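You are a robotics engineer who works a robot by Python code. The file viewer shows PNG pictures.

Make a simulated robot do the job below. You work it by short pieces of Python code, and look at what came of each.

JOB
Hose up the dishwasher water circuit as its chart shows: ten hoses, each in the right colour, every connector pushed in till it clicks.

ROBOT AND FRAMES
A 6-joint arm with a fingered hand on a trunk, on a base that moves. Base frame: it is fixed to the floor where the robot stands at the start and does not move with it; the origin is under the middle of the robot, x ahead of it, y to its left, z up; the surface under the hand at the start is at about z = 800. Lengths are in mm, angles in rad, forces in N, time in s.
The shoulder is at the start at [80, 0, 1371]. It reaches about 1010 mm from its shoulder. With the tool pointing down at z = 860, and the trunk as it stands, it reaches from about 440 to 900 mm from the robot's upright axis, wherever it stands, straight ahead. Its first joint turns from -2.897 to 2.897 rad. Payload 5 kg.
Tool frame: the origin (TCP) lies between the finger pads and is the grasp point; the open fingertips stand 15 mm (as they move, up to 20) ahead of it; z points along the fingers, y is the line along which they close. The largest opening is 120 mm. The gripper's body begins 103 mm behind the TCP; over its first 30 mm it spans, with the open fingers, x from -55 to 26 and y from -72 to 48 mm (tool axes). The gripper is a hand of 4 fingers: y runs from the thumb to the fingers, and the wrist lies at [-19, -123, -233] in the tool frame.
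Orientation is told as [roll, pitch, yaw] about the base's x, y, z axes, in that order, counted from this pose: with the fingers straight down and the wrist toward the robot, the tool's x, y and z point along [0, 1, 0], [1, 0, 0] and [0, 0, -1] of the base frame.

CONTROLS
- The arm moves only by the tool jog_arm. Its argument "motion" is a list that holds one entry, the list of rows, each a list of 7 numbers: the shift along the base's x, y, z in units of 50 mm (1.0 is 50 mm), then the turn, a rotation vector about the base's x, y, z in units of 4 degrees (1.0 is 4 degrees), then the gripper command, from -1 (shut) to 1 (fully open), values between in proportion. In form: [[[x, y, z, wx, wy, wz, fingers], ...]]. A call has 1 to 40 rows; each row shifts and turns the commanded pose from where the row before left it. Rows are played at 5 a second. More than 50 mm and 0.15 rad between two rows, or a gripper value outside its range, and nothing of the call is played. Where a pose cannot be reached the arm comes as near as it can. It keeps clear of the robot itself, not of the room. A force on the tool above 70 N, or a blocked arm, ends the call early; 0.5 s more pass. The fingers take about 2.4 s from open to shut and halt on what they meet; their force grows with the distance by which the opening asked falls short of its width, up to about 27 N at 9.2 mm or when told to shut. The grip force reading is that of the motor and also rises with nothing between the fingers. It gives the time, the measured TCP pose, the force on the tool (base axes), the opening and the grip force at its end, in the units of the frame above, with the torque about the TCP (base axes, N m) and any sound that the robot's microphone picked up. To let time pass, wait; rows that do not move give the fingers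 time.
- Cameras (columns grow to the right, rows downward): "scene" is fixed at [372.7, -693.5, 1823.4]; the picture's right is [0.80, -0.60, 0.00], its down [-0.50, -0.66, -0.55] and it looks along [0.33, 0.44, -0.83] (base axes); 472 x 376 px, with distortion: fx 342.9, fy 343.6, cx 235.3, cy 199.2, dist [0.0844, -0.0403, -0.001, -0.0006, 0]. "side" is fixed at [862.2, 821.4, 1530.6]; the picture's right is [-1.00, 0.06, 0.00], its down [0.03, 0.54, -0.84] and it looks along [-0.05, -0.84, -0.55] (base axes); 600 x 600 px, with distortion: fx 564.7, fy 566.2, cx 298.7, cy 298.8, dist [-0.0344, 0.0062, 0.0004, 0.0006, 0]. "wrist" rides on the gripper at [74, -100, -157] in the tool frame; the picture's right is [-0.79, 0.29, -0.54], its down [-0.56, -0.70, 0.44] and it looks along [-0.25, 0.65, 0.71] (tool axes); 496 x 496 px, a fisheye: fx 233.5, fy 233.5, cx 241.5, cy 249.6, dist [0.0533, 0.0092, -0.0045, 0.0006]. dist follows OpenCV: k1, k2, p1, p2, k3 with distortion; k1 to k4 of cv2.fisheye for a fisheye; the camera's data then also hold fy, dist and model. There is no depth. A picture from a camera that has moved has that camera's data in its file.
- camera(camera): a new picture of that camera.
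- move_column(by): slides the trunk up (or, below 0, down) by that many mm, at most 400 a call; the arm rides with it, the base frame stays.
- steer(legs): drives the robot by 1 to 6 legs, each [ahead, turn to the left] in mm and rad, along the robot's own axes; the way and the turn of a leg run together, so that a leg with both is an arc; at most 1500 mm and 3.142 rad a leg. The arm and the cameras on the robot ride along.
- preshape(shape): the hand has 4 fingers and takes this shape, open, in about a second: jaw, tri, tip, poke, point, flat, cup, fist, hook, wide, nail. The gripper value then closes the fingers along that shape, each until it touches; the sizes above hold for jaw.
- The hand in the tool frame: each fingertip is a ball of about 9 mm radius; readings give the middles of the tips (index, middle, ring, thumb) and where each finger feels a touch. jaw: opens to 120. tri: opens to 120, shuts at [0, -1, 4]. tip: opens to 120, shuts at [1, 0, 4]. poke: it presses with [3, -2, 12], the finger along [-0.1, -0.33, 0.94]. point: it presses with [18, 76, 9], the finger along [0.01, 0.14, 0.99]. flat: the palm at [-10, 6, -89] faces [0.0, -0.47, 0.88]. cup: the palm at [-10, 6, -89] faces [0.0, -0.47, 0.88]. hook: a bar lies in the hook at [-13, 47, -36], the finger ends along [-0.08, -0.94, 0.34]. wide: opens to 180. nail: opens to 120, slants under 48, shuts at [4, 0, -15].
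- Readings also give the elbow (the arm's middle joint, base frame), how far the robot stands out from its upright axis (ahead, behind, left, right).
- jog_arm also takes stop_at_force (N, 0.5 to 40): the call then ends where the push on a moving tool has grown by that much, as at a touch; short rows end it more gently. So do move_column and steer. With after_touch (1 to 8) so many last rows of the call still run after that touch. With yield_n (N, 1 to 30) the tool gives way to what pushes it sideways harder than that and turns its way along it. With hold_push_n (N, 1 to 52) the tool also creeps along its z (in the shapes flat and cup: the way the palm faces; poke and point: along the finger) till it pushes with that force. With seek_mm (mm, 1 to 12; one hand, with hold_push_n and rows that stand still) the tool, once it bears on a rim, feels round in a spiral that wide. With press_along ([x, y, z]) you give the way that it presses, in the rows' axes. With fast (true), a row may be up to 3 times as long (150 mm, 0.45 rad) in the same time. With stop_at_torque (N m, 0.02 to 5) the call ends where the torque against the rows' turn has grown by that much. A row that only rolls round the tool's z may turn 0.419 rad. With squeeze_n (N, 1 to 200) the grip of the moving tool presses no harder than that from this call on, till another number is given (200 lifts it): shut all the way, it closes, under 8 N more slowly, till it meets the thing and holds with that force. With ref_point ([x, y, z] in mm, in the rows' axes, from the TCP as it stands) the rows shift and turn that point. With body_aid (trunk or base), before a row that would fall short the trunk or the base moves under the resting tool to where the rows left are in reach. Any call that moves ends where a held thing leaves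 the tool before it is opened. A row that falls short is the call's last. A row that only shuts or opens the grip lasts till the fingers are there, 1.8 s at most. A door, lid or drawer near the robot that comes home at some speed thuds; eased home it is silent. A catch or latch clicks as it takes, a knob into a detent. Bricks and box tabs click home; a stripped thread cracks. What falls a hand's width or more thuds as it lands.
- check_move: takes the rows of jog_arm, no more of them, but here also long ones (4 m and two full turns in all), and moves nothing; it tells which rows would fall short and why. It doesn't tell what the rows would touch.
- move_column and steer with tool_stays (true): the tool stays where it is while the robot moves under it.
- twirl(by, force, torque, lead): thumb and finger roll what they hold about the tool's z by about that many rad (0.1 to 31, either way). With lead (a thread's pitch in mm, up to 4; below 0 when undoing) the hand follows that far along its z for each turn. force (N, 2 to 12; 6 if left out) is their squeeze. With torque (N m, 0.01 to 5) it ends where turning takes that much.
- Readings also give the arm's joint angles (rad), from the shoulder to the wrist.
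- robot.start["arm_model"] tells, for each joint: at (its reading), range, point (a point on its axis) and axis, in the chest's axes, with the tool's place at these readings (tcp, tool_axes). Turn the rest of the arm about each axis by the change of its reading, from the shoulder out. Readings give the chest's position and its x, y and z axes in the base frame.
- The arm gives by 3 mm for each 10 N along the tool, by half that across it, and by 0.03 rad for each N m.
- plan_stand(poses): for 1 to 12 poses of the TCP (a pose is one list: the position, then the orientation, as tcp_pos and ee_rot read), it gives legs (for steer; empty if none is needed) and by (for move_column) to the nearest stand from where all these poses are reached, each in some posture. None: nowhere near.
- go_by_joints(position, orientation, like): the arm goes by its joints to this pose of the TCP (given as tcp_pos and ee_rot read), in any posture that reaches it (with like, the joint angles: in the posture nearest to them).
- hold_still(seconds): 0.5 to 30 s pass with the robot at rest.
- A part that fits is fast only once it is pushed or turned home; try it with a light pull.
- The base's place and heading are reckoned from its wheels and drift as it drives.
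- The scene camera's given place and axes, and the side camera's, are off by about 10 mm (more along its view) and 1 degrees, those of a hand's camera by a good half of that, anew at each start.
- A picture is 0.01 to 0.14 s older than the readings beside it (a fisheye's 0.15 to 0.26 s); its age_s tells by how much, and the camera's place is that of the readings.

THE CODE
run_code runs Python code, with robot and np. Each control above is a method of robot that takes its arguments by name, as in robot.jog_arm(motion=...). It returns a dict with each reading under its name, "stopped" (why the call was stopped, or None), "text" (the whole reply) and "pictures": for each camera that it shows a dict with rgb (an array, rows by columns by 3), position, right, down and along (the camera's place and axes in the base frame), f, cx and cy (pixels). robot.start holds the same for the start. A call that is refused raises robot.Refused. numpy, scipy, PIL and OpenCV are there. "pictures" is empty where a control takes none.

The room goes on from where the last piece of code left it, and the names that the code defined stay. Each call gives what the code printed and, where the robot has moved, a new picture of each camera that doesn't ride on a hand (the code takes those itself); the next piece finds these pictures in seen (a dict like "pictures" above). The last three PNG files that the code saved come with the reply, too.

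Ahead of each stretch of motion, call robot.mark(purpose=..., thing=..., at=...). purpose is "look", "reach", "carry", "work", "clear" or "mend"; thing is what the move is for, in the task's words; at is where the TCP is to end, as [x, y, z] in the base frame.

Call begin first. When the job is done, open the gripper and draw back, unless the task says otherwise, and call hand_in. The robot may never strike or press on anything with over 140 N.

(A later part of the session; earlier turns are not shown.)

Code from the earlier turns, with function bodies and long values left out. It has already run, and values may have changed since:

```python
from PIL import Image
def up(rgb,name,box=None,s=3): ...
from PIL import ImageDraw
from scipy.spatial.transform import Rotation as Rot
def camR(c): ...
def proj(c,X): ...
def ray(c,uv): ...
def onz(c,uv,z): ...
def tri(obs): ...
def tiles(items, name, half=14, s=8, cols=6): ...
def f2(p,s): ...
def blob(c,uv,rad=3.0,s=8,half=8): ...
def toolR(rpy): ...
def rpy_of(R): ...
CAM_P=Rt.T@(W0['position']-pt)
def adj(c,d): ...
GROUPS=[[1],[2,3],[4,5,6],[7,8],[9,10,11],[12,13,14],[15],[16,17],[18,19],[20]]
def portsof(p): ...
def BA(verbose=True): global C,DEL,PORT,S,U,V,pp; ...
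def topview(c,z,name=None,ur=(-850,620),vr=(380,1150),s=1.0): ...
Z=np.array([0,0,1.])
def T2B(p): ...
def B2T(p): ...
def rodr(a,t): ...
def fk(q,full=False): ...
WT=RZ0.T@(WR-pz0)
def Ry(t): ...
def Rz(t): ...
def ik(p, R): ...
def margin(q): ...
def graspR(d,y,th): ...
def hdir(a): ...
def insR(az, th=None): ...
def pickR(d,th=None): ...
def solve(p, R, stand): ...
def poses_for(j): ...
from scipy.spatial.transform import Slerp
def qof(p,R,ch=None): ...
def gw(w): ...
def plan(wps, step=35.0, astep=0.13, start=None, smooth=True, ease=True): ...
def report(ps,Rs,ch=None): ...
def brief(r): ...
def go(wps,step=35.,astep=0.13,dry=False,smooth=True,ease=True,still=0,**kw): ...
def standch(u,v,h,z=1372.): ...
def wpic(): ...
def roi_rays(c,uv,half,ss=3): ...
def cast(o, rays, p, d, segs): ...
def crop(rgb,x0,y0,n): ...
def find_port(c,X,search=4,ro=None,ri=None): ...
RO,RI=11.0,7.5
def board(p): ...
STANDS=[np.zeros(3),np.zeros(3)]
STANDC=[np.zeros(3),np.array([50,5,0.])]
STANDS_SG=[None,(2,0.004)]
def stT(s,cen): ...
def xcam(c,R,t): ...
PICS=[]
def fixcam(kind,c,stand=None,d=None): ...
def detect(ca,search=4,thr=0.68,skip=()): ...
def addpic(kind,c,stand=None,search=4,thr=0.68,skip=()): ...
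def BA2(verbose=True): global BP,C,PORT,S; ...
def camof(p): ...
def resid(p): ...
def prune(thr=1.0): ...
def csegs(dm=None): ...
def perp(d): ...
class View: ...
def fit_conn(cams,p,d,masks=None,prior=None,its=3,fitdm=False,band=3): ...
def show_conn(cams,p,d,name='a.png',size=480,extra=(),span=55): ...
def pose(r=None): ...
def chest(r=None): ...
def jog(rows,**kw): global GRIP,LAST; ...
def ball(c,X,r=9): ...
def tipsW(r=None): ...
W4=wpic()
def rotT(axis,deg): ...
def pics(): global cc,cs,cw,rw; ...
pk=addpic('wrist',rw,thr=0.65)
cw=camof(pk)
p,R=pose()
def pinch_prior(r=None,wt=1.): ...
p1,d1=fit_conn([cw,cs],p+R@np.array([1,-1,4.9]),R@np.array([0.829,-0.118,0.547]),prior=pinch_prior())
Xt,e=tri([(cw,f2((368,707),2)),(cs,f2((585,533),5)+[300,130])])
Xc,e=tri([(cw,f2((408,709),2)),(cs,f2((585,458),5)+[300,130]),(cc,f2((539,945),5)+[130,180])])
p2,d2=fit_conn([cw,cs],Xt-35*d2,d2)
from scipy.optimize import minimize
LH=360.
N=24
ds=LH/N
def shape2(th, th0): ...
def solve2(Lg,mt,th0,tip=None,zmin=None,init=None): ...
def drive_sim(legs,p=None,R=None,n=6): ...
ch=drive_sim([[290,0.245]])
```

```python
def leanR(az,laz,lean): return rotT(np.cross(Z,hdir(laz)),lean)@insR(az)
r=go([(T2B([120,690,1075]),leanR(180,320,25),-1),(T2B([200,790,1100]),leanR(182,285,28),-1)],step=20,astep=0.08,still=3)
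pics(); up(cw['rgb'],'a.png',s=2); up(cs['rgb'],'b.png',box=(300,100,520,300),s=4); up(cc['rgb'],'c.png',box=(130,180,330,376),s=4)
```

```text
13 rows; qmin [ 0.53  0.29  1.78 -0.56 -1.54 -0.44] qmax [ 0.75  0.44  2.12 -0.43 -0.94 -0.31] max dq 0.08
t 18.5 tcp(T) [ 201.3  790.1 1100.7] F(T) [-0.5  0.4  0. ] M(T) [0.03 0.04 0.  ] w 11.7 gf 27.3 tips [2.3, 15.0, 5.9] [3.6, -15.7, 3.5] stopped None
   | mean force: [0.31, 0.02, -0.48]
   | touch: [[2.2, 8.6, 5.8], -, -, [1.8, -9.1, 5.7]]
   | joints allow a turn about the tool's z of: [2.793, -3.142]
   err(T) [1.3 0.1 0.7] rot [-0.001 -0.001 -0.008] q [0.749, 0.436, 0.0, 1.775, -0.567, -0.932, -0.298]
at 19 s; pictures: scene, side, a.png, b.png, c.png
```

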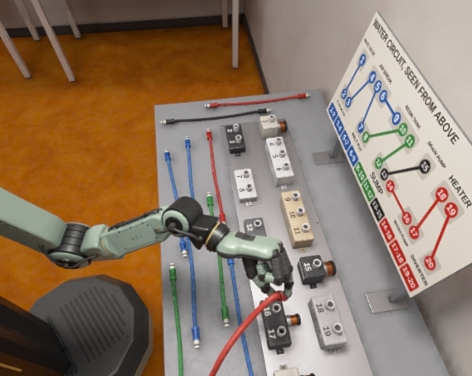

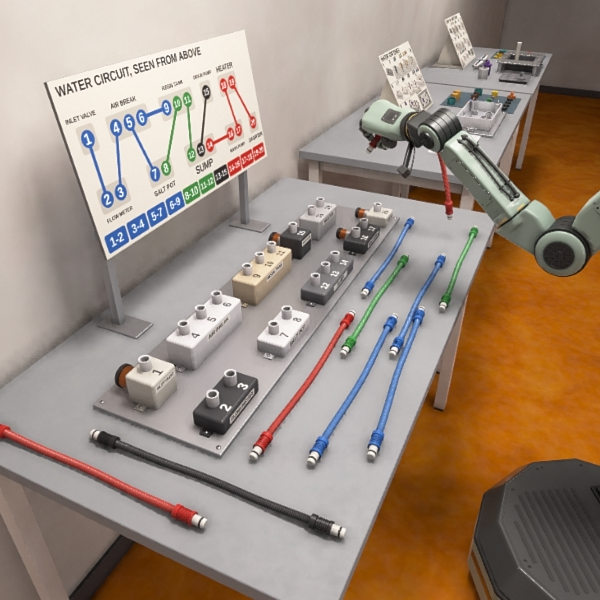

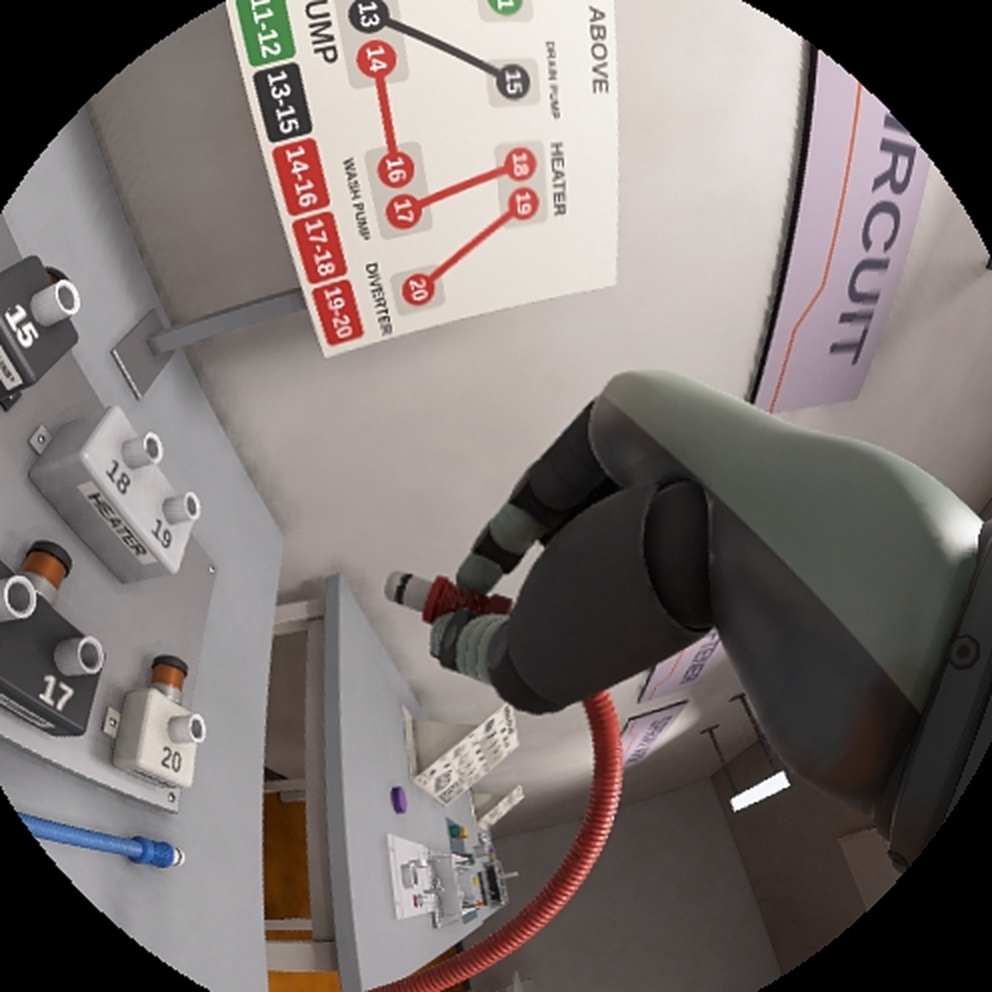

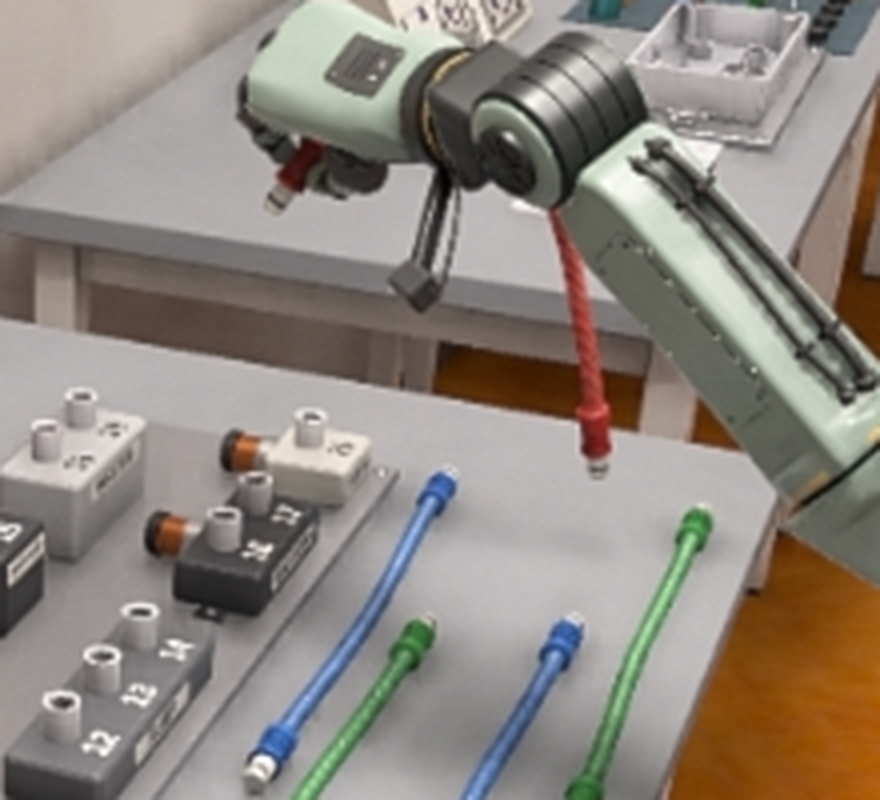

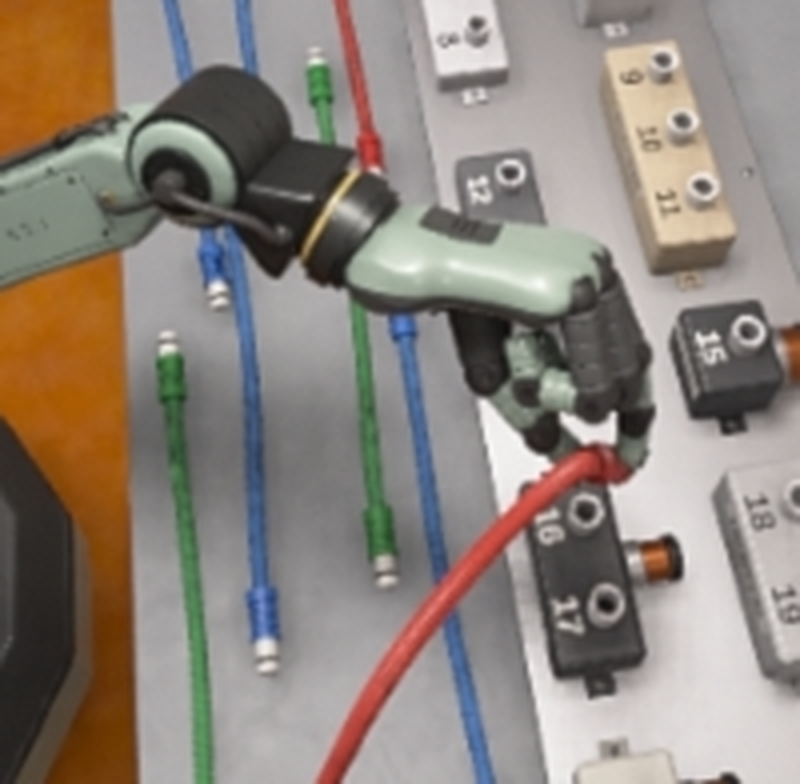

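```python
pk=addpic('wrist',rw,thr=0.65); BA2(False); prune(); pics(); cw=camof(pk)
def pinch_prior(r=None,wt=1.):
    tp=tipsW(r); mid=(tp[0]+tp[3])/2; ax=tp[0]-tp[3]; ax/=np.linalg.norm(ax)
    return lambda P_,D_: wt*np.r_[(P_-mid)@ax/0.15,(P_-mid)/1.5,D_@ax/0.03]
p,R=pose()
p1,d1=fit_conn([cw,cs],p+R@np.array([1,-0.4,7]),R@np.array([0.84,0.02,0.53]),prior=pinch_prior()); print('in tool',R.T@(p1-p),R.T@d1,B2T(p1),B2T(d1))
show_conn([cw,cs,cc],p1,d1,'a.png')
def colmask(rgb,col):
    f=rgb.astype(float); r_,g_,b_=f[...,0],f[...,1],f[...,2]
    if col=='red': return (r_>1.7*g_)&(r_>1.7*b_)&(g_<1.35*b_+8)&(r_>50)
    if col=='green': return (g_>1.35*r_)&(g_>1.35*b_)&(g_>35)
    if col=='blue': return (b_>1.5*r_)&(b_>1.15*g_)&(b_>45)
def hose3(clamp,up_,az,Lg,mt):
    # planar free hose from the clamp; up_ = hose direction at the clamp
    h=hdir(az); th0=np.arctan2(up_@h,up_[2]); th,x,z,_=solve2(Lg,mt,th0); return clamp+x[:,None]*h+z[:,None]*Z,th
clamp=p1-19*d1; print('lean az',np.degrees(np.arctan2(-d1@V,-d1@U))%360,'lean',np.degrees(np.arccos(-d1[2])))
tipuv=f2((599,473),4)+[300,100]; 
for z in (820,840,860,880,900): X=onz(cs,tipuv,z)[0]; e=B2T(X-clamp); print(z,B2T(X),np.hypot(e[0],e[1]),np.degrees(np.arctan2(e[1],e[0]))%360,e[2])
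for Lg,mt in ((110,50),(130,50),(130,120),(150,120),(150,250),(170,250)):
    best=min(((np.linalg.norm(proj(cs,H[-1])[0]-tipuv),az,H) for H0,th in [hose3(clamp,-d1,290,Lg,mt)] for az in range(270,320,2) for H in [clamp+(H0-clamp)@rodr(Z,np.radians(az-290)).T]),key=lambda t:t[0])
    print(Lg,mt,best[:2],B2T(best[2][-1]),proj(cc,best[2][::4]).round().tolist())
```

```text
in tool [-0.268 -0.687 11.006] [0.875 0.009 0.484] [ 209.962  792.826 1094.179] [-0.204  0.458 -0.865]
lean az 294.0199414193206 lean 30.085508681621967
820 [444.133 617.294 820.   ] 284.373904860435 324.0791335923317 -290.61910221272683
840 [400.028 610.367 840.   ] 254.67371807322752 316.97784376832095 -270.61910221272683
860 [355.924 603.441 860.   ] 229.85921485263242 308.1803199371629 -250.61910221272683
880 [311.819 596.515 880.   ] 211.65581894163074 297.57585255112605 -230.61910221272683
900 [267.714 589.589 900.   ] 201.86005992962788 285.4796513403156 -210.61910221272683
110 50 (np.float64(40.940703386695894), 306) [296.436 670.441 791.506] [[279.0, 297.0], [262.0, 314.0], [247.0, 334.0], [240.0, 348.0], [236.0, 356.0], [234.0, 363.0], [233.0, 369.0]]
130 50 (np.float64(16.250299499846847), 308) [336.045 627.71  828.743] [[279.0, 297.0], [264.0, 312.0], [246.0, 336.0], [234.0, 355.0], [228.0, 368.0], [223.0, 377.0], [220.0, 386.0]]
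130 120 (np.float64(30.06305004584437), 306) [310.374 651.258 809.967] [[279.0, 297.0], [263.0, 312.0], [246.0, 335.0], [236.0, 351.0], [231.0, 361.0], [228.0, 369.0], [227.0, 375.0]]
150 120 (np.float64(6.881970924059966), 308) [347.097 613.563 846.973] [[279.0, 297.0], [264.0, 311.0], [245.0, 336.0], [232.0, 356.0], [224.0, 371.0], [218.0, 382.0], [215.0, 391.0]]
150 250 (np.float64(26.03467243892397), 306) [314.622 645.411 818.529] [[279.0, 297.0], [263.0, 312.0], [245.0, 335.0], [234.0, 352.0], [229.0, 363.0], [226.0, 371.0], [224.0, 377.0]]
170 250 (np.float64(6.360599261422184), 306) [340.138 610.29  850.599] [[279.0, 297.0], [264.0, 310.0], [244.0, 334.0], [230.0, 354.0], [221.0, 369.0], [216.0, 380.0], [212.0, 388.0]]
at 22 s; pictures: a.png
```

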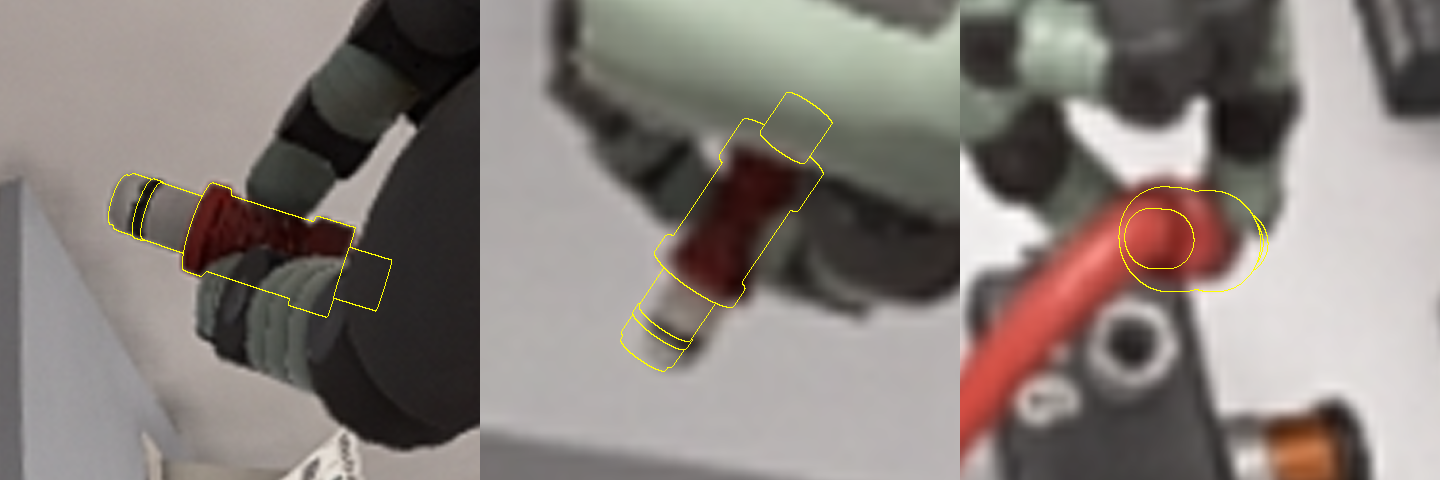

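```python
ch=drive_sim([[290,0.245]])
robot.mark(purpose='carry',thing='red hose to port 19',at=(PORT[19]+[0,0,15]).tolist())
r=robot.steer(legs=[[290,0.245]],tool_stays=True); LAST=r; brief(r); print(r['robot x, y, heading'],r['chest position'],r['joint angles'])
STANDS.append(STANDS[-1].copy()); STANDC.append(STANDC[-1].copy()); STANDS_SG.append((6,0.012)); CUR=len(STANDS)-1
pics(); pk=addpic('wrist',rw,search=8,thr=0.65); print(pk['obs'].keys()); BA2(); prune(); print(resid(pk))
up(cw['rgb'],'a.png',s=1.5)
```

```text
[ -51.   85. 1373.] 123 [ 0.86  0.37  1.88 -0.47 -0.95 -0.39]
[ -78.  124. 1373.] 126 [ 0.99  0.32  1.97 -0.36 -0.95 -0.48]
[-107.  163. 1373.] 128 [ 1.13  0.28  2.04 -0.23 -0.95 -0.58]
[-137.  201. 1373.] 130 [ 1.29  0.25  2.08 -0.1  -0.95 -0.68]
[-169.  237. 1373.] 133 [ 1.44  0.24  2.1   0.04 -0.96 -0.79]
[-203.  272. 1373.] 135 [ 1.61  0.24  2.1   0.19 -0.96 -0.89]
t 28.6 tcp(T) [ 209.5  782.7 1098.9] F(T) [-0.6 -0.2  0.2] M(T) [ 0.03  0.05 -0.01] w 11.7 gf 26.9 tips [4.0, 14.0, 4.9] [1.0, -15.0, 3.3] stopped None
   | touch: [[1.3, 8.2, 5.9], -, -, [-0.2, -10.2, 4.7]]
[330.2, 46.6, 0.287] [333.2, 49.5, 1372.4] [1.611, 0.232, 0.0, 2.094, 0.199, -0.953, -0.899]
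dict_keys([15, 17, 18, 19, 20])
rms 0.44 wrist [ 5.176 -2.138  4.982 -0.006  0.001 -0.003] +- [0.722 1.271 0.967 0.001 0.002 0.001] 
board [  -2.062  764.689 -294.38   865.115   27.916  139.841    1.   ] [-103.541  812.815  865.115] +- [1.82  1.157 0.766] 
stands [array([0., 0., 0.]), array([-0.762,  0.769, -0.002]), array([ 3.743,  2.531, -0.007])] 
d [[ 0.999 -0.131  0.328  0.    -0.    -0.001]
 [-0.387  0.294 -0.742  0.001  0.001  0.   ]
 [-0.716  0.122  0.442 -0.     0.001  0.001]
 [ 0.9   -0.226  0.039  0.    -0.002 -0.   ]]
{15: array([0.004, 0.166]), 17: array([-0.013,  0.076]), 18: array([-0.028, -0.16 ]), 19: array([ 0.025, -0.028]), 20: array([-0.074, -0.052])}
at 29 s; pictures: scene, side, a.png
```

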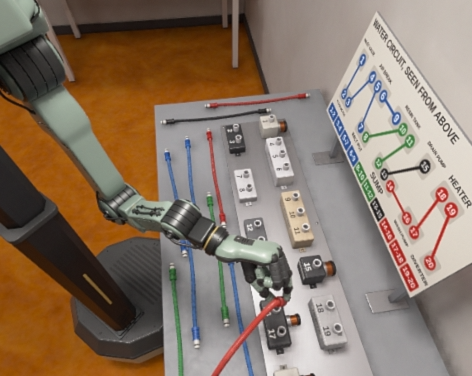

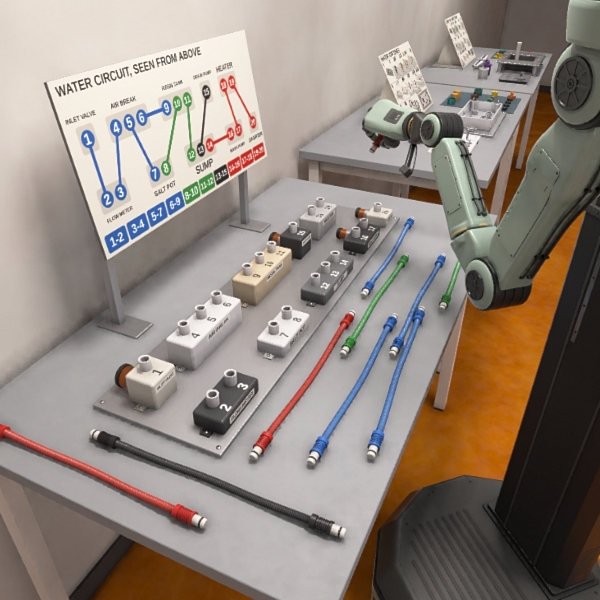

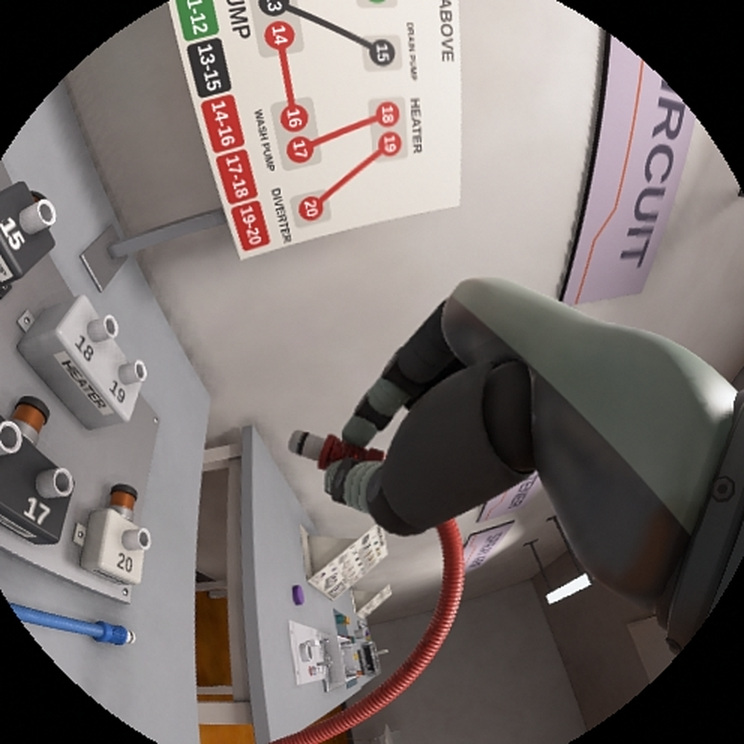

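```python
ims=[W4['rgb'],PICS[6]['cam']['rgb'],PICS[7]['cam']['rgb'],rw['rgb']]
out=Image.new('RGB',(1440,1120))
for i,a in enumerate(ims):
    a=(255*(a/255.)**0.7).astype(np.uint8)
    out.paste(Image.fromarray(a).crop((180,265,270,335)).resize((720,560),Image.BICUBIC),((i%2)*720,(i//2)*560))
out.save('a.png')
pics(); p,R=pose()
p1,d1=fit_conn([cw,cs],p+R@np.array([1,-0.4,9]),R@np.array([0.86,0.02,0.5]),prior=pinch_prior()); print('in tool',R.T@(p1-p),R.T@d1,B2T(p1),B2T(d1))
show_conn([cw,cs,cc],p1,d1,'b.png');
```

```text
in tool [-1.196  0.006 10.524] [ 0.887 -0.037  0.459] [ 218.375  787.223 1093.597] [-0.227  0.418 -0.88 ]
at 32 s; pictures: a.png, b.png
```

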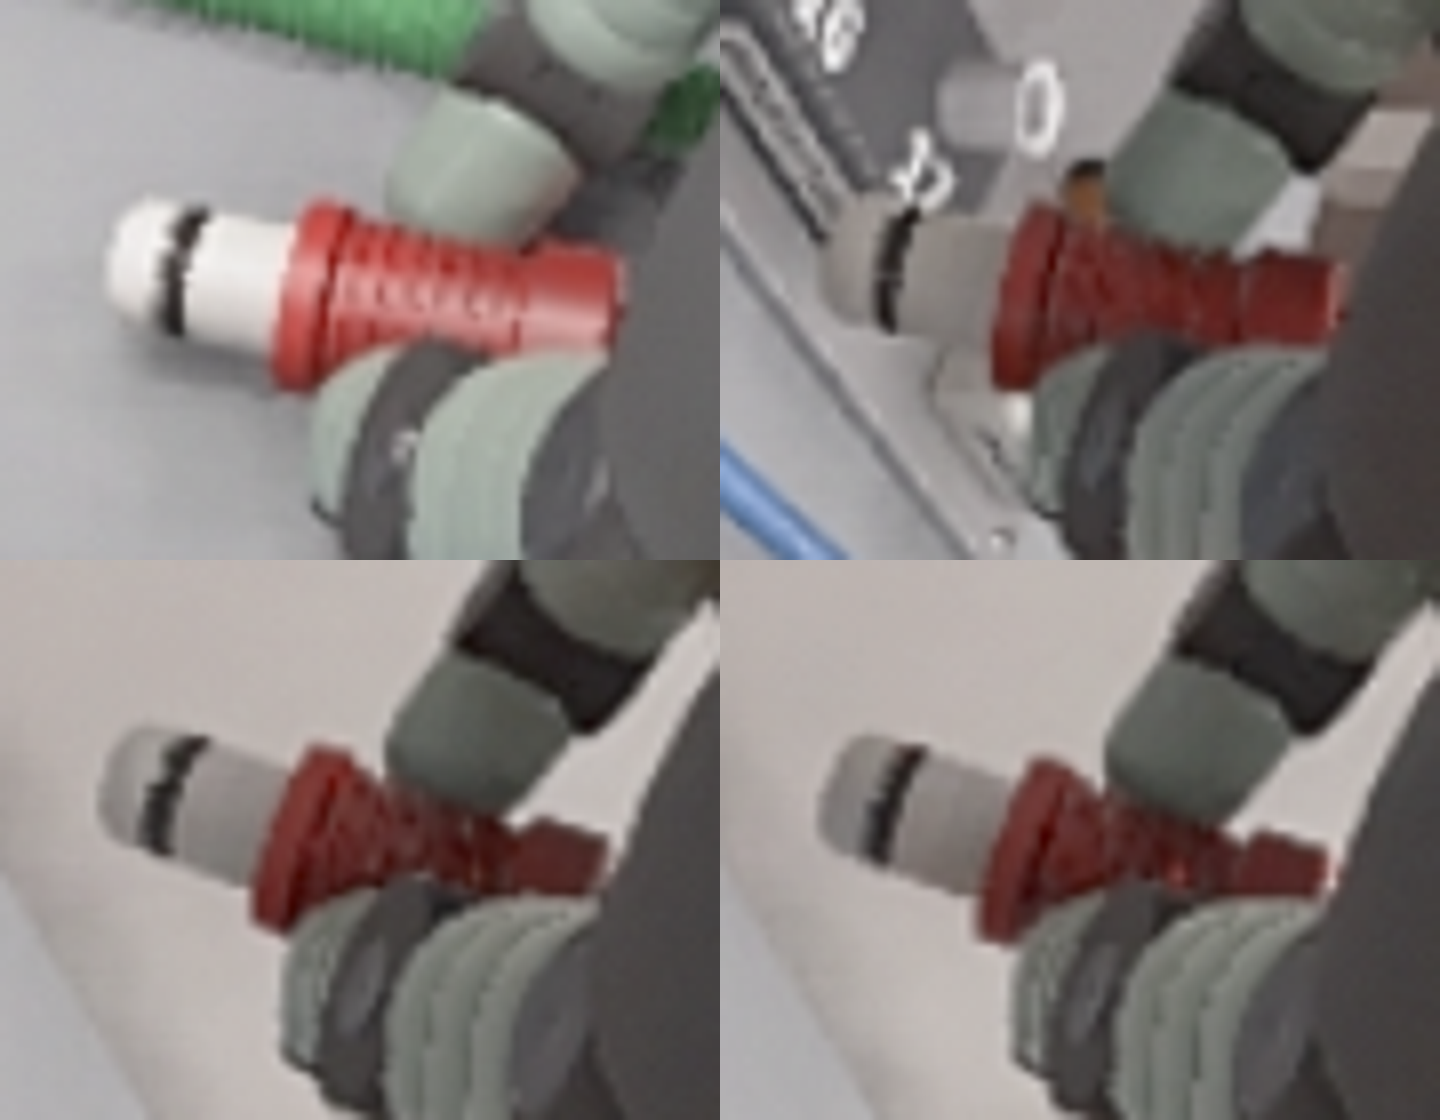

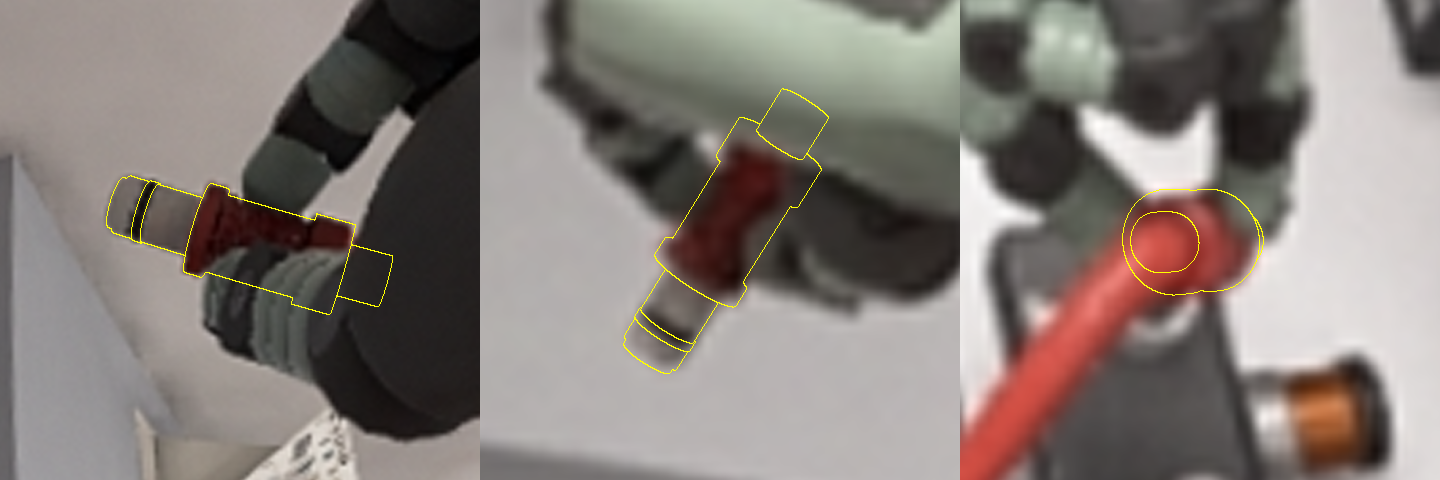

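```python
def chain(pts,n=3):
    out=[]
    for a,b in zip(pts[:-1],pts[1:]):
        for t in np.linspace(0,1,n,endpoint=False): out.append(np.array(a,float)*(1-t)+np.array(b,float)*t)
    return out+[np.array(pts[-1],float)]
def hand_spheres(w):
    h=w/2
    Sp=chain([(1,h+9,5,9),(3,h+16,-14,10),(6,34+h*0.4,-42,11),(12,34,-88,13)])+chain([(0,-h-9,4,9),(0,-h-21,-14,10),(0,-42-h*0.4,-45,14),(-3,-45,-95,18)])
    nf=len(Sp)
    Sp+=chain([(-12,36,-88,12),(-12,38,-42,11),(-12,12,-32,10),(-12,-3,-52,9)],2)+chain([(-36,34,-90,12),(-35,36,-48,11),(-33,10,-45,10),(-33,-9,-64,9)],2)
    for x in (-42,-15,11): Sp+=chain([(x,28,-100,18),(x,-45,-140,20)],3)
    Sp+=[(-19,-62,-152,40),(-19,-85,-182,42),(-19,-123,-233,55),(80,-108,-167,21),(52,-100,-168,10),(30,-92,-170,10)]
    return np.array(Sp,float)
def robot_spheres(p,R,w,ch=None):
    Hs=hand_spheres(w); out=np.c_[p+Hs[:,:3]@R.T,Hs[:,3]]
    o,Rc=ch or chest(); q=qof(p,R,(o,Rc))
    if q is None: return out
    pts=fk(q,True)[2]@Rc.T+o
    return np.r_[out,chain([(*pts[4],48),(*pts[3],50),(*pts[2],62),(*pts[1],60)],4)]
def draw_spheres(c,Sp,name,box,s):
    im=Image.fromarray(c['rgb']).crop(box); im=im.resize((int(im.width*s),int(im.height*s)),Image.LANCZOS); d=ImageDraw.Draw(im)
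    for x in Sp:
        q=(proj(c,ball(c,x[:3],x[3]))-box[:2]+0.5)*s; d.line([tuple(z) for z in q],fill=(0,255,255))
    im.save(name)
Sp=robot_spheres(*pose(),12)
draw_spheres(cc,Sp,'a.png',(60,150,320,340),5); draw_spheres(cs,Sp,'b.png',(340,80,560,320),4)
```

```text
at 32 s; pictures: a.png, b.png
```

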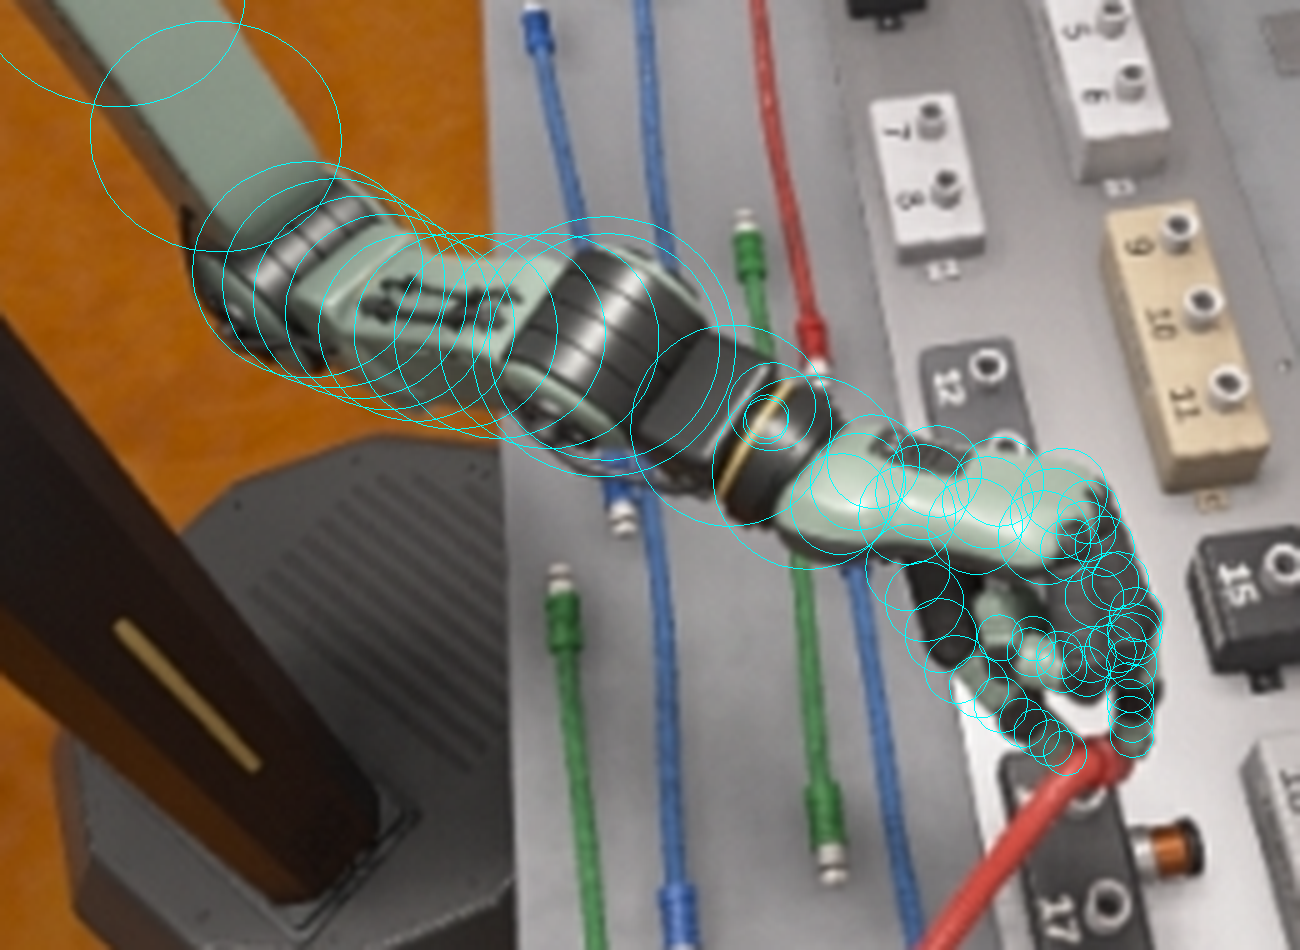

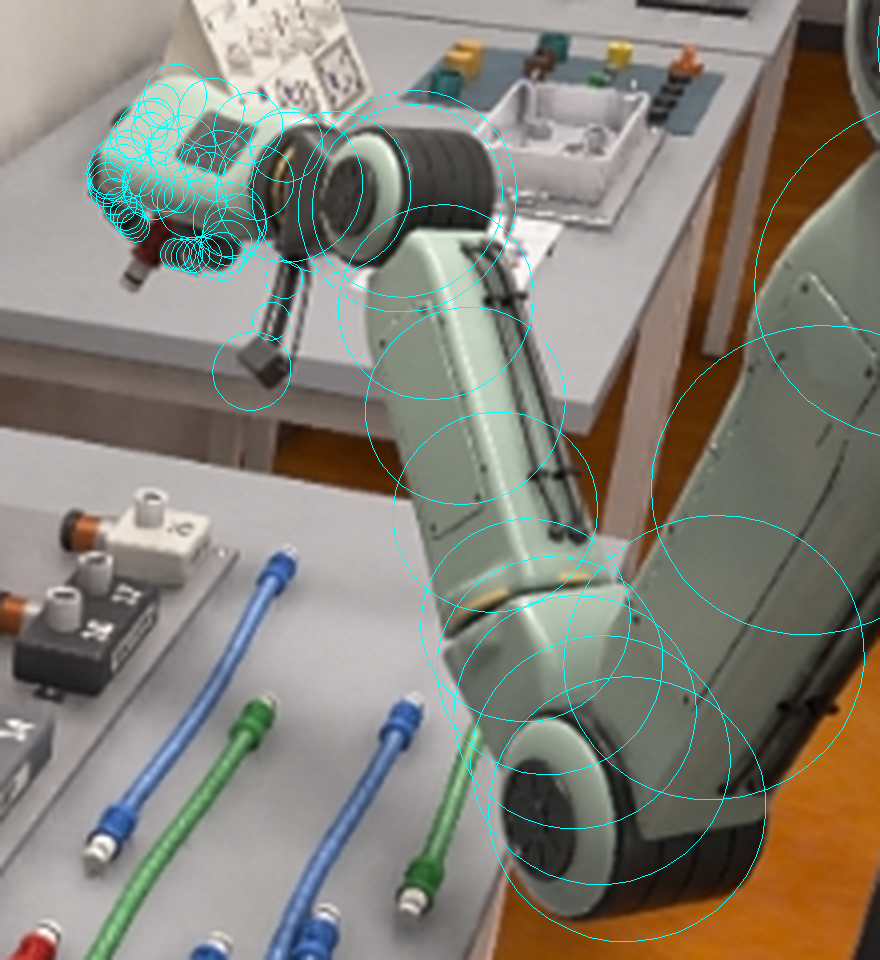

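```python
HOSES={}  # name -> Nx4 spheres (base frame)
ZT=799.5
def boxes():
    B={}
    for g in GROUPS:
        a,b=B2T(PORT[g[0]]),B2T(PORT[g[-1]]); B['blk%d'%g[0]]=(a[0]-36,b[0]+36,a[1]-41,a[1]+24,ZT,a[2]-24)
        if g[0] in (1,15,16,20): m=(a+b)/2; B['sol%d'%g[0]]=(m[0]-20,m[0]+20,m[1]+24,m[1]+68,ZT,m[2]-28)
        for k in g: c=B2T(PORT[k]); B['port%d'%k]=(c[0]-10,c[0]+10,c[1]-10,c[1]+10,ZT,c[2])
    B['table']=(-780,560,492,1250,700,ZT); B['board']=(-615,402,754,1030,700,ZT+7); B['chart']=(-440,235,1105,1250,990,1330); B['post1']=(-410,-360,1105,1150,800,1000); B['post2']=(140,190,1105,1150,800,1000); B['wall']=(-2000,2000,1240,1400,0,2500)
    return B
def clearance(Sp,skip=(),hoses=True):
    Pt=B2T(Sp[:,:3]); out=[]
    for n,b in boxes().items():
        if n in skip: continue
        lo=np.array(b[0::2]); hi=np.array(b[1::2]); d=np.linalg.norm(np.maximum(np.maximum(lo-Pt,Pt-hi),0),axis=1)-Sp[:,3]; i=d.argmin(); out.append((round(float(d[i]),1),n,int(i)))
    if hoses:
        for n,H in HOSES.items():
            if n in skip: continue
            d=np.linalg.norm(Sp[:,None,:3]-H[None,:,:3],axis=2)-Sp[:,3:4]-H[None,:,3]; i=np.unravel_index(d.argmin(),d.shape)[0]; out.append((round(float(d.min()),1),n,int(i)))
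    return sorted(out)
def pathclear(ps,Rs,w,skip=()):
    best={}
    for j,(p,R) in enumerate(zip(ps,Rs)):
        for d,n,i in clearance(robot_spheres(p,R,w),skip)[:4]:
            if n not in best or d<best[n][0]: best[n]=(d,n,'sph%d'%i,'row%d'%j)
    return sorted(best.values())[:4]
def align(R,d_tool,target=-Z):
    a=R@d_tool; a/=np.linalg.norm(a); ax=np.cross(a,target); s=np.linalg.norm(ax)
    return R if s<1e-9 else rodr(ax/s,np.arctan2(s,a@target))@R
ctool=np.array([0.5,-0.5,7.5]); dtool=np.array([0.865,-0.05,0.5]); dtool/=np.linalg.norm(dtool)
Ri=align(insR(186),dtool)
pre=PORT[19]+Z*(35+14)-Ri@ctool
wps=[(T2B([200,880,1032]),leanR(184,280,27),-1),(T2B([232,938,975]),Slerp([0,1],Rot.from_matrix([leanR(184,280,27),Ri]))(0.75).as_matrix(),-1),(pre,Ri,-1)]
rows,ps,Rs=plan(wps,20,0.08); print(pathclear(ps,Rs,12), clearance(robot_spheres(pre-Z*34,Ri,12))[:4])
robot.mark(purpose='carry',thing='red hose to port 19',at=(pre-Z*34).tolist())
r=go(wps,step=20,astep=0.08,still=3)
pics(); up(cw['rgb'],'a.png',s=2); up(cc['rgb'],'c.png',box=(180,220,380,376),s=5)
```

```text
[(41.7, 'port19', 'sph10', 'row12'), (55.8, 'port18', 'sph3', 'row12'), (65.5, 'blk18', 'sph10', 'row12'), (78.0, 'port14', 'sph49', 'row12')] [(8.1, 'port19', 10), (26.7, 'port18', 4), (31.5, 'blk18', 10), (48.5, 'port14', 49)]
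13 rows; qmin [ 1.37  0.24  1.29 -0.22 -0.93 -0.97] qmax [ 1.59  0.51  2.07  0.18 -0.62 -0.87] max dq 0.09
t 36.4 tcp(T) [239.8 951.8 948.4] F(T) [ 0.4 -0.7 -0.6] M(T) [0.04 0.02 0.  ] w 12.8 gf 11.9 tips [2.4, 14.5, 5.1] [2.5, -17.2, 3.1] stopped None
   | mean force: [0.12, -0.05, -0.25]
   | touch: [[0.9, 7.5, 8.5], -, -, [1.5, -9.4, 6.3]]
   | joints allow a turn about the tool's z of: [0.175, -1.571]
   err(T) [ 0.4 -1.5  2.2] rot [ 0.    -0.003 -0.001] q [1.365, 0.508, 0.0, 1.293, -0.22, -0.625, -0.962]
at 36 s; pictures: scene, side, a.png, c.png
```

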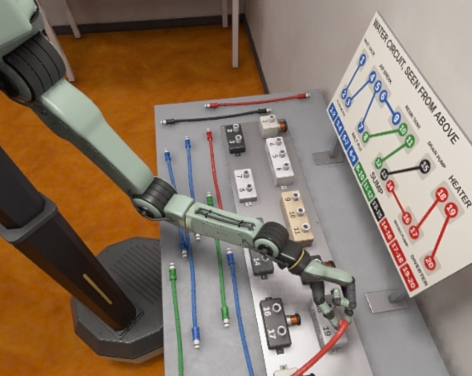

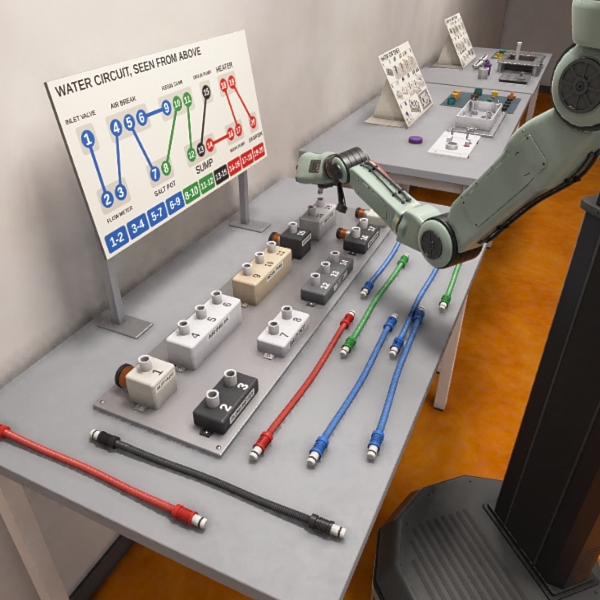

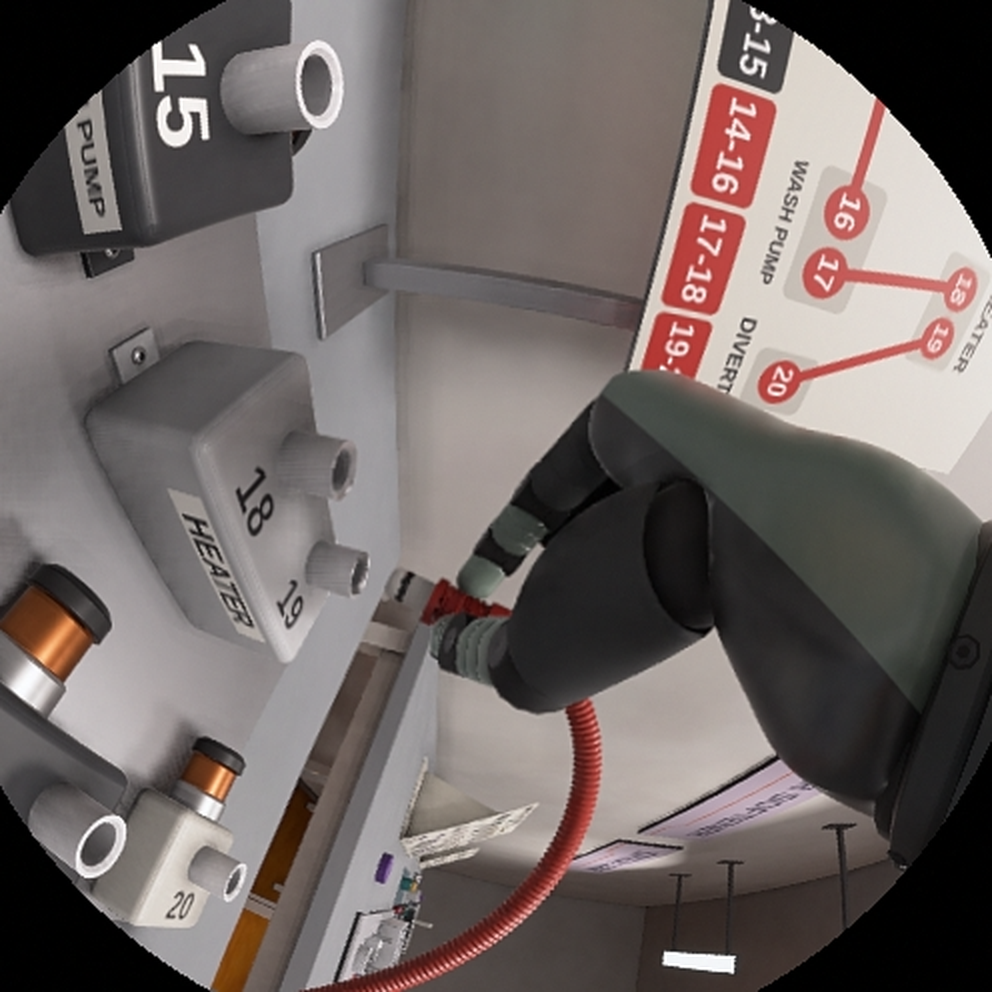

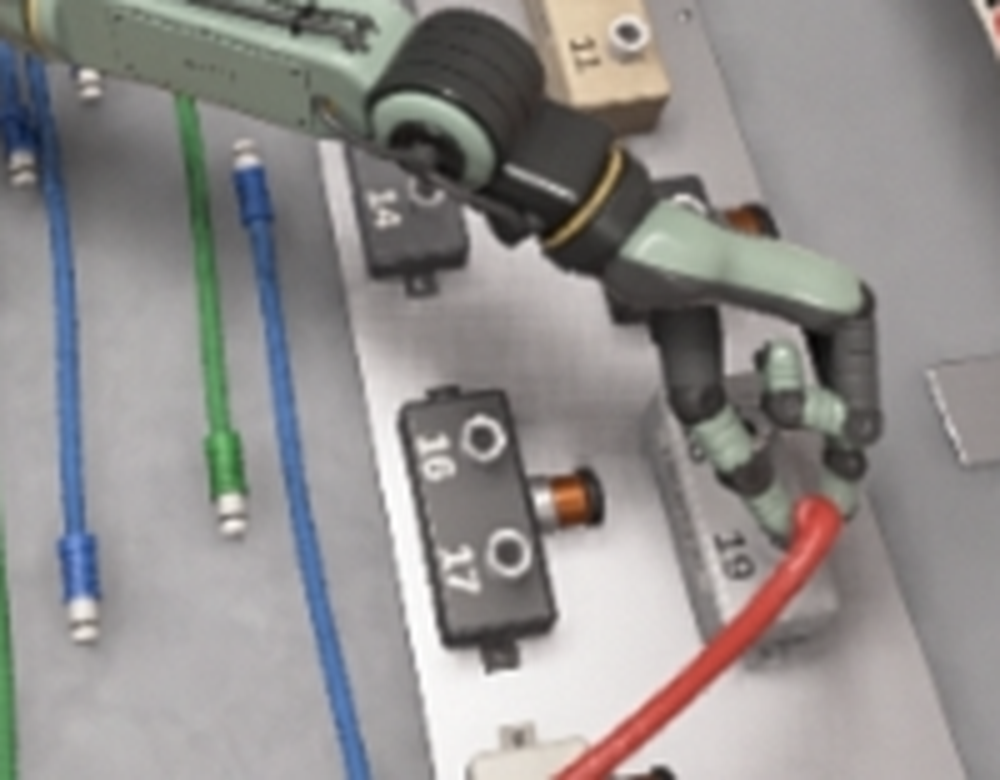

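```python
pk=addpic('wrist',rw,thr=0.6); print(pk['obs'].keys()); BA2(); prune(); pics(); cw=camof(pk); print(resid(pk))
def touchpts(r=None):
    r=r or LAST
    for l in r['text'].split('\n'):
        if l.startswith('touch:'): return eval(l[6:].replace(' -,',' None,').replace('[-,','[None,').replace(' -]',' None]'))
def pinch_prior(r=None,wt=1.):
    p,R=pose(r); ax=R[:,1]; mid=p+R@np.array([0.8,-0.5,6])
    return lambda P_,D_: wt*np.r_[(P_-mid)@ax/0.3,(P_-mid)/3,D_@ax/0.08]
def circ(X,r,d=Z):
    a,b=perp(d); t=np.linspace(0,2*np.pi,40)[:,None]; return X+r*(np.cos(t)*a+np.sin(t)*b)
p,R=pose()
for cams in ([cw],[cw,cs],[cw,cs,cc]):
    p1,d1=fit_conn(cams,p+R@np.array([0,-0.4,10]),R@np.array([0.86,0.02,0.5]),prior=pinch_prior()); print('in tool',R.T@(p1-p),R.T@d1,'tip-port',B2T(p1+35*d1-PORT[19]),B2T(d1))
show_conn([cw,cs,cc],p1,d1,'a.png',extra=[circ(PORT[19],RO),circ(PORT[19],RI)]);
up((255*(rw['rgb']/255.)**0.7).astype(np.uint8),'b.png',box=(140,255,270,345),s=10)
```

```text
dict_keys([15, 17, 18, 20])
rms 0.44 wrist [ 5.094 -1.637  4.917 -0.006  0.001 -0.003] +- [0.689 1.131 0.957 0.001 0.001 0.001] 
board [  -2.062  764.235 -294.528  864.786   27.9    139.833    1.   ] [-103.19   812.485  864.786] +- [1.736 1.13  0.666] 
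stands [array([0., 0., 0.]), array([-0.802,  0.638, -0.002]), array([ 2.151,  0.962, -0.006])] 
d [[-0.535  0.225 -0.679  0.001  0.001  0.   ]
 [-0.776  0.148  0.387 -0.     0.001  0.001]
 [ 0.778 -0.696 -0.242  0.    -0.001 -0.001]
 [ 0.195  0.535  0.239 -0.    -0.001  0.   ]]
{15: array([ 0.055, -0.026]), 17: array([-0.003, -0.083]), 18: array([-0.119,  0.029]), 20: array([0.05 , 0.096])}
in tool [-1.263  1.329 16.264] [0.913 0.088 0.399] tip-port [ 4.622  5.891 14.295] [-0.128  0.127 -0.984]
in tool [-0.992  0.789 15.288] [0.912 0.086 0.402] tip-port [ 3.838  5.195 14.5  ] [-0.124  0.126 -0.984]
in tool [-0.44  -0.501 13.1  ] [0.898 0.106 0.428] tip-port [ 2.754  4.455 15.059] [-0.097  0.149 -0.984]
at 36 s; pictures: a.png, b.png
```

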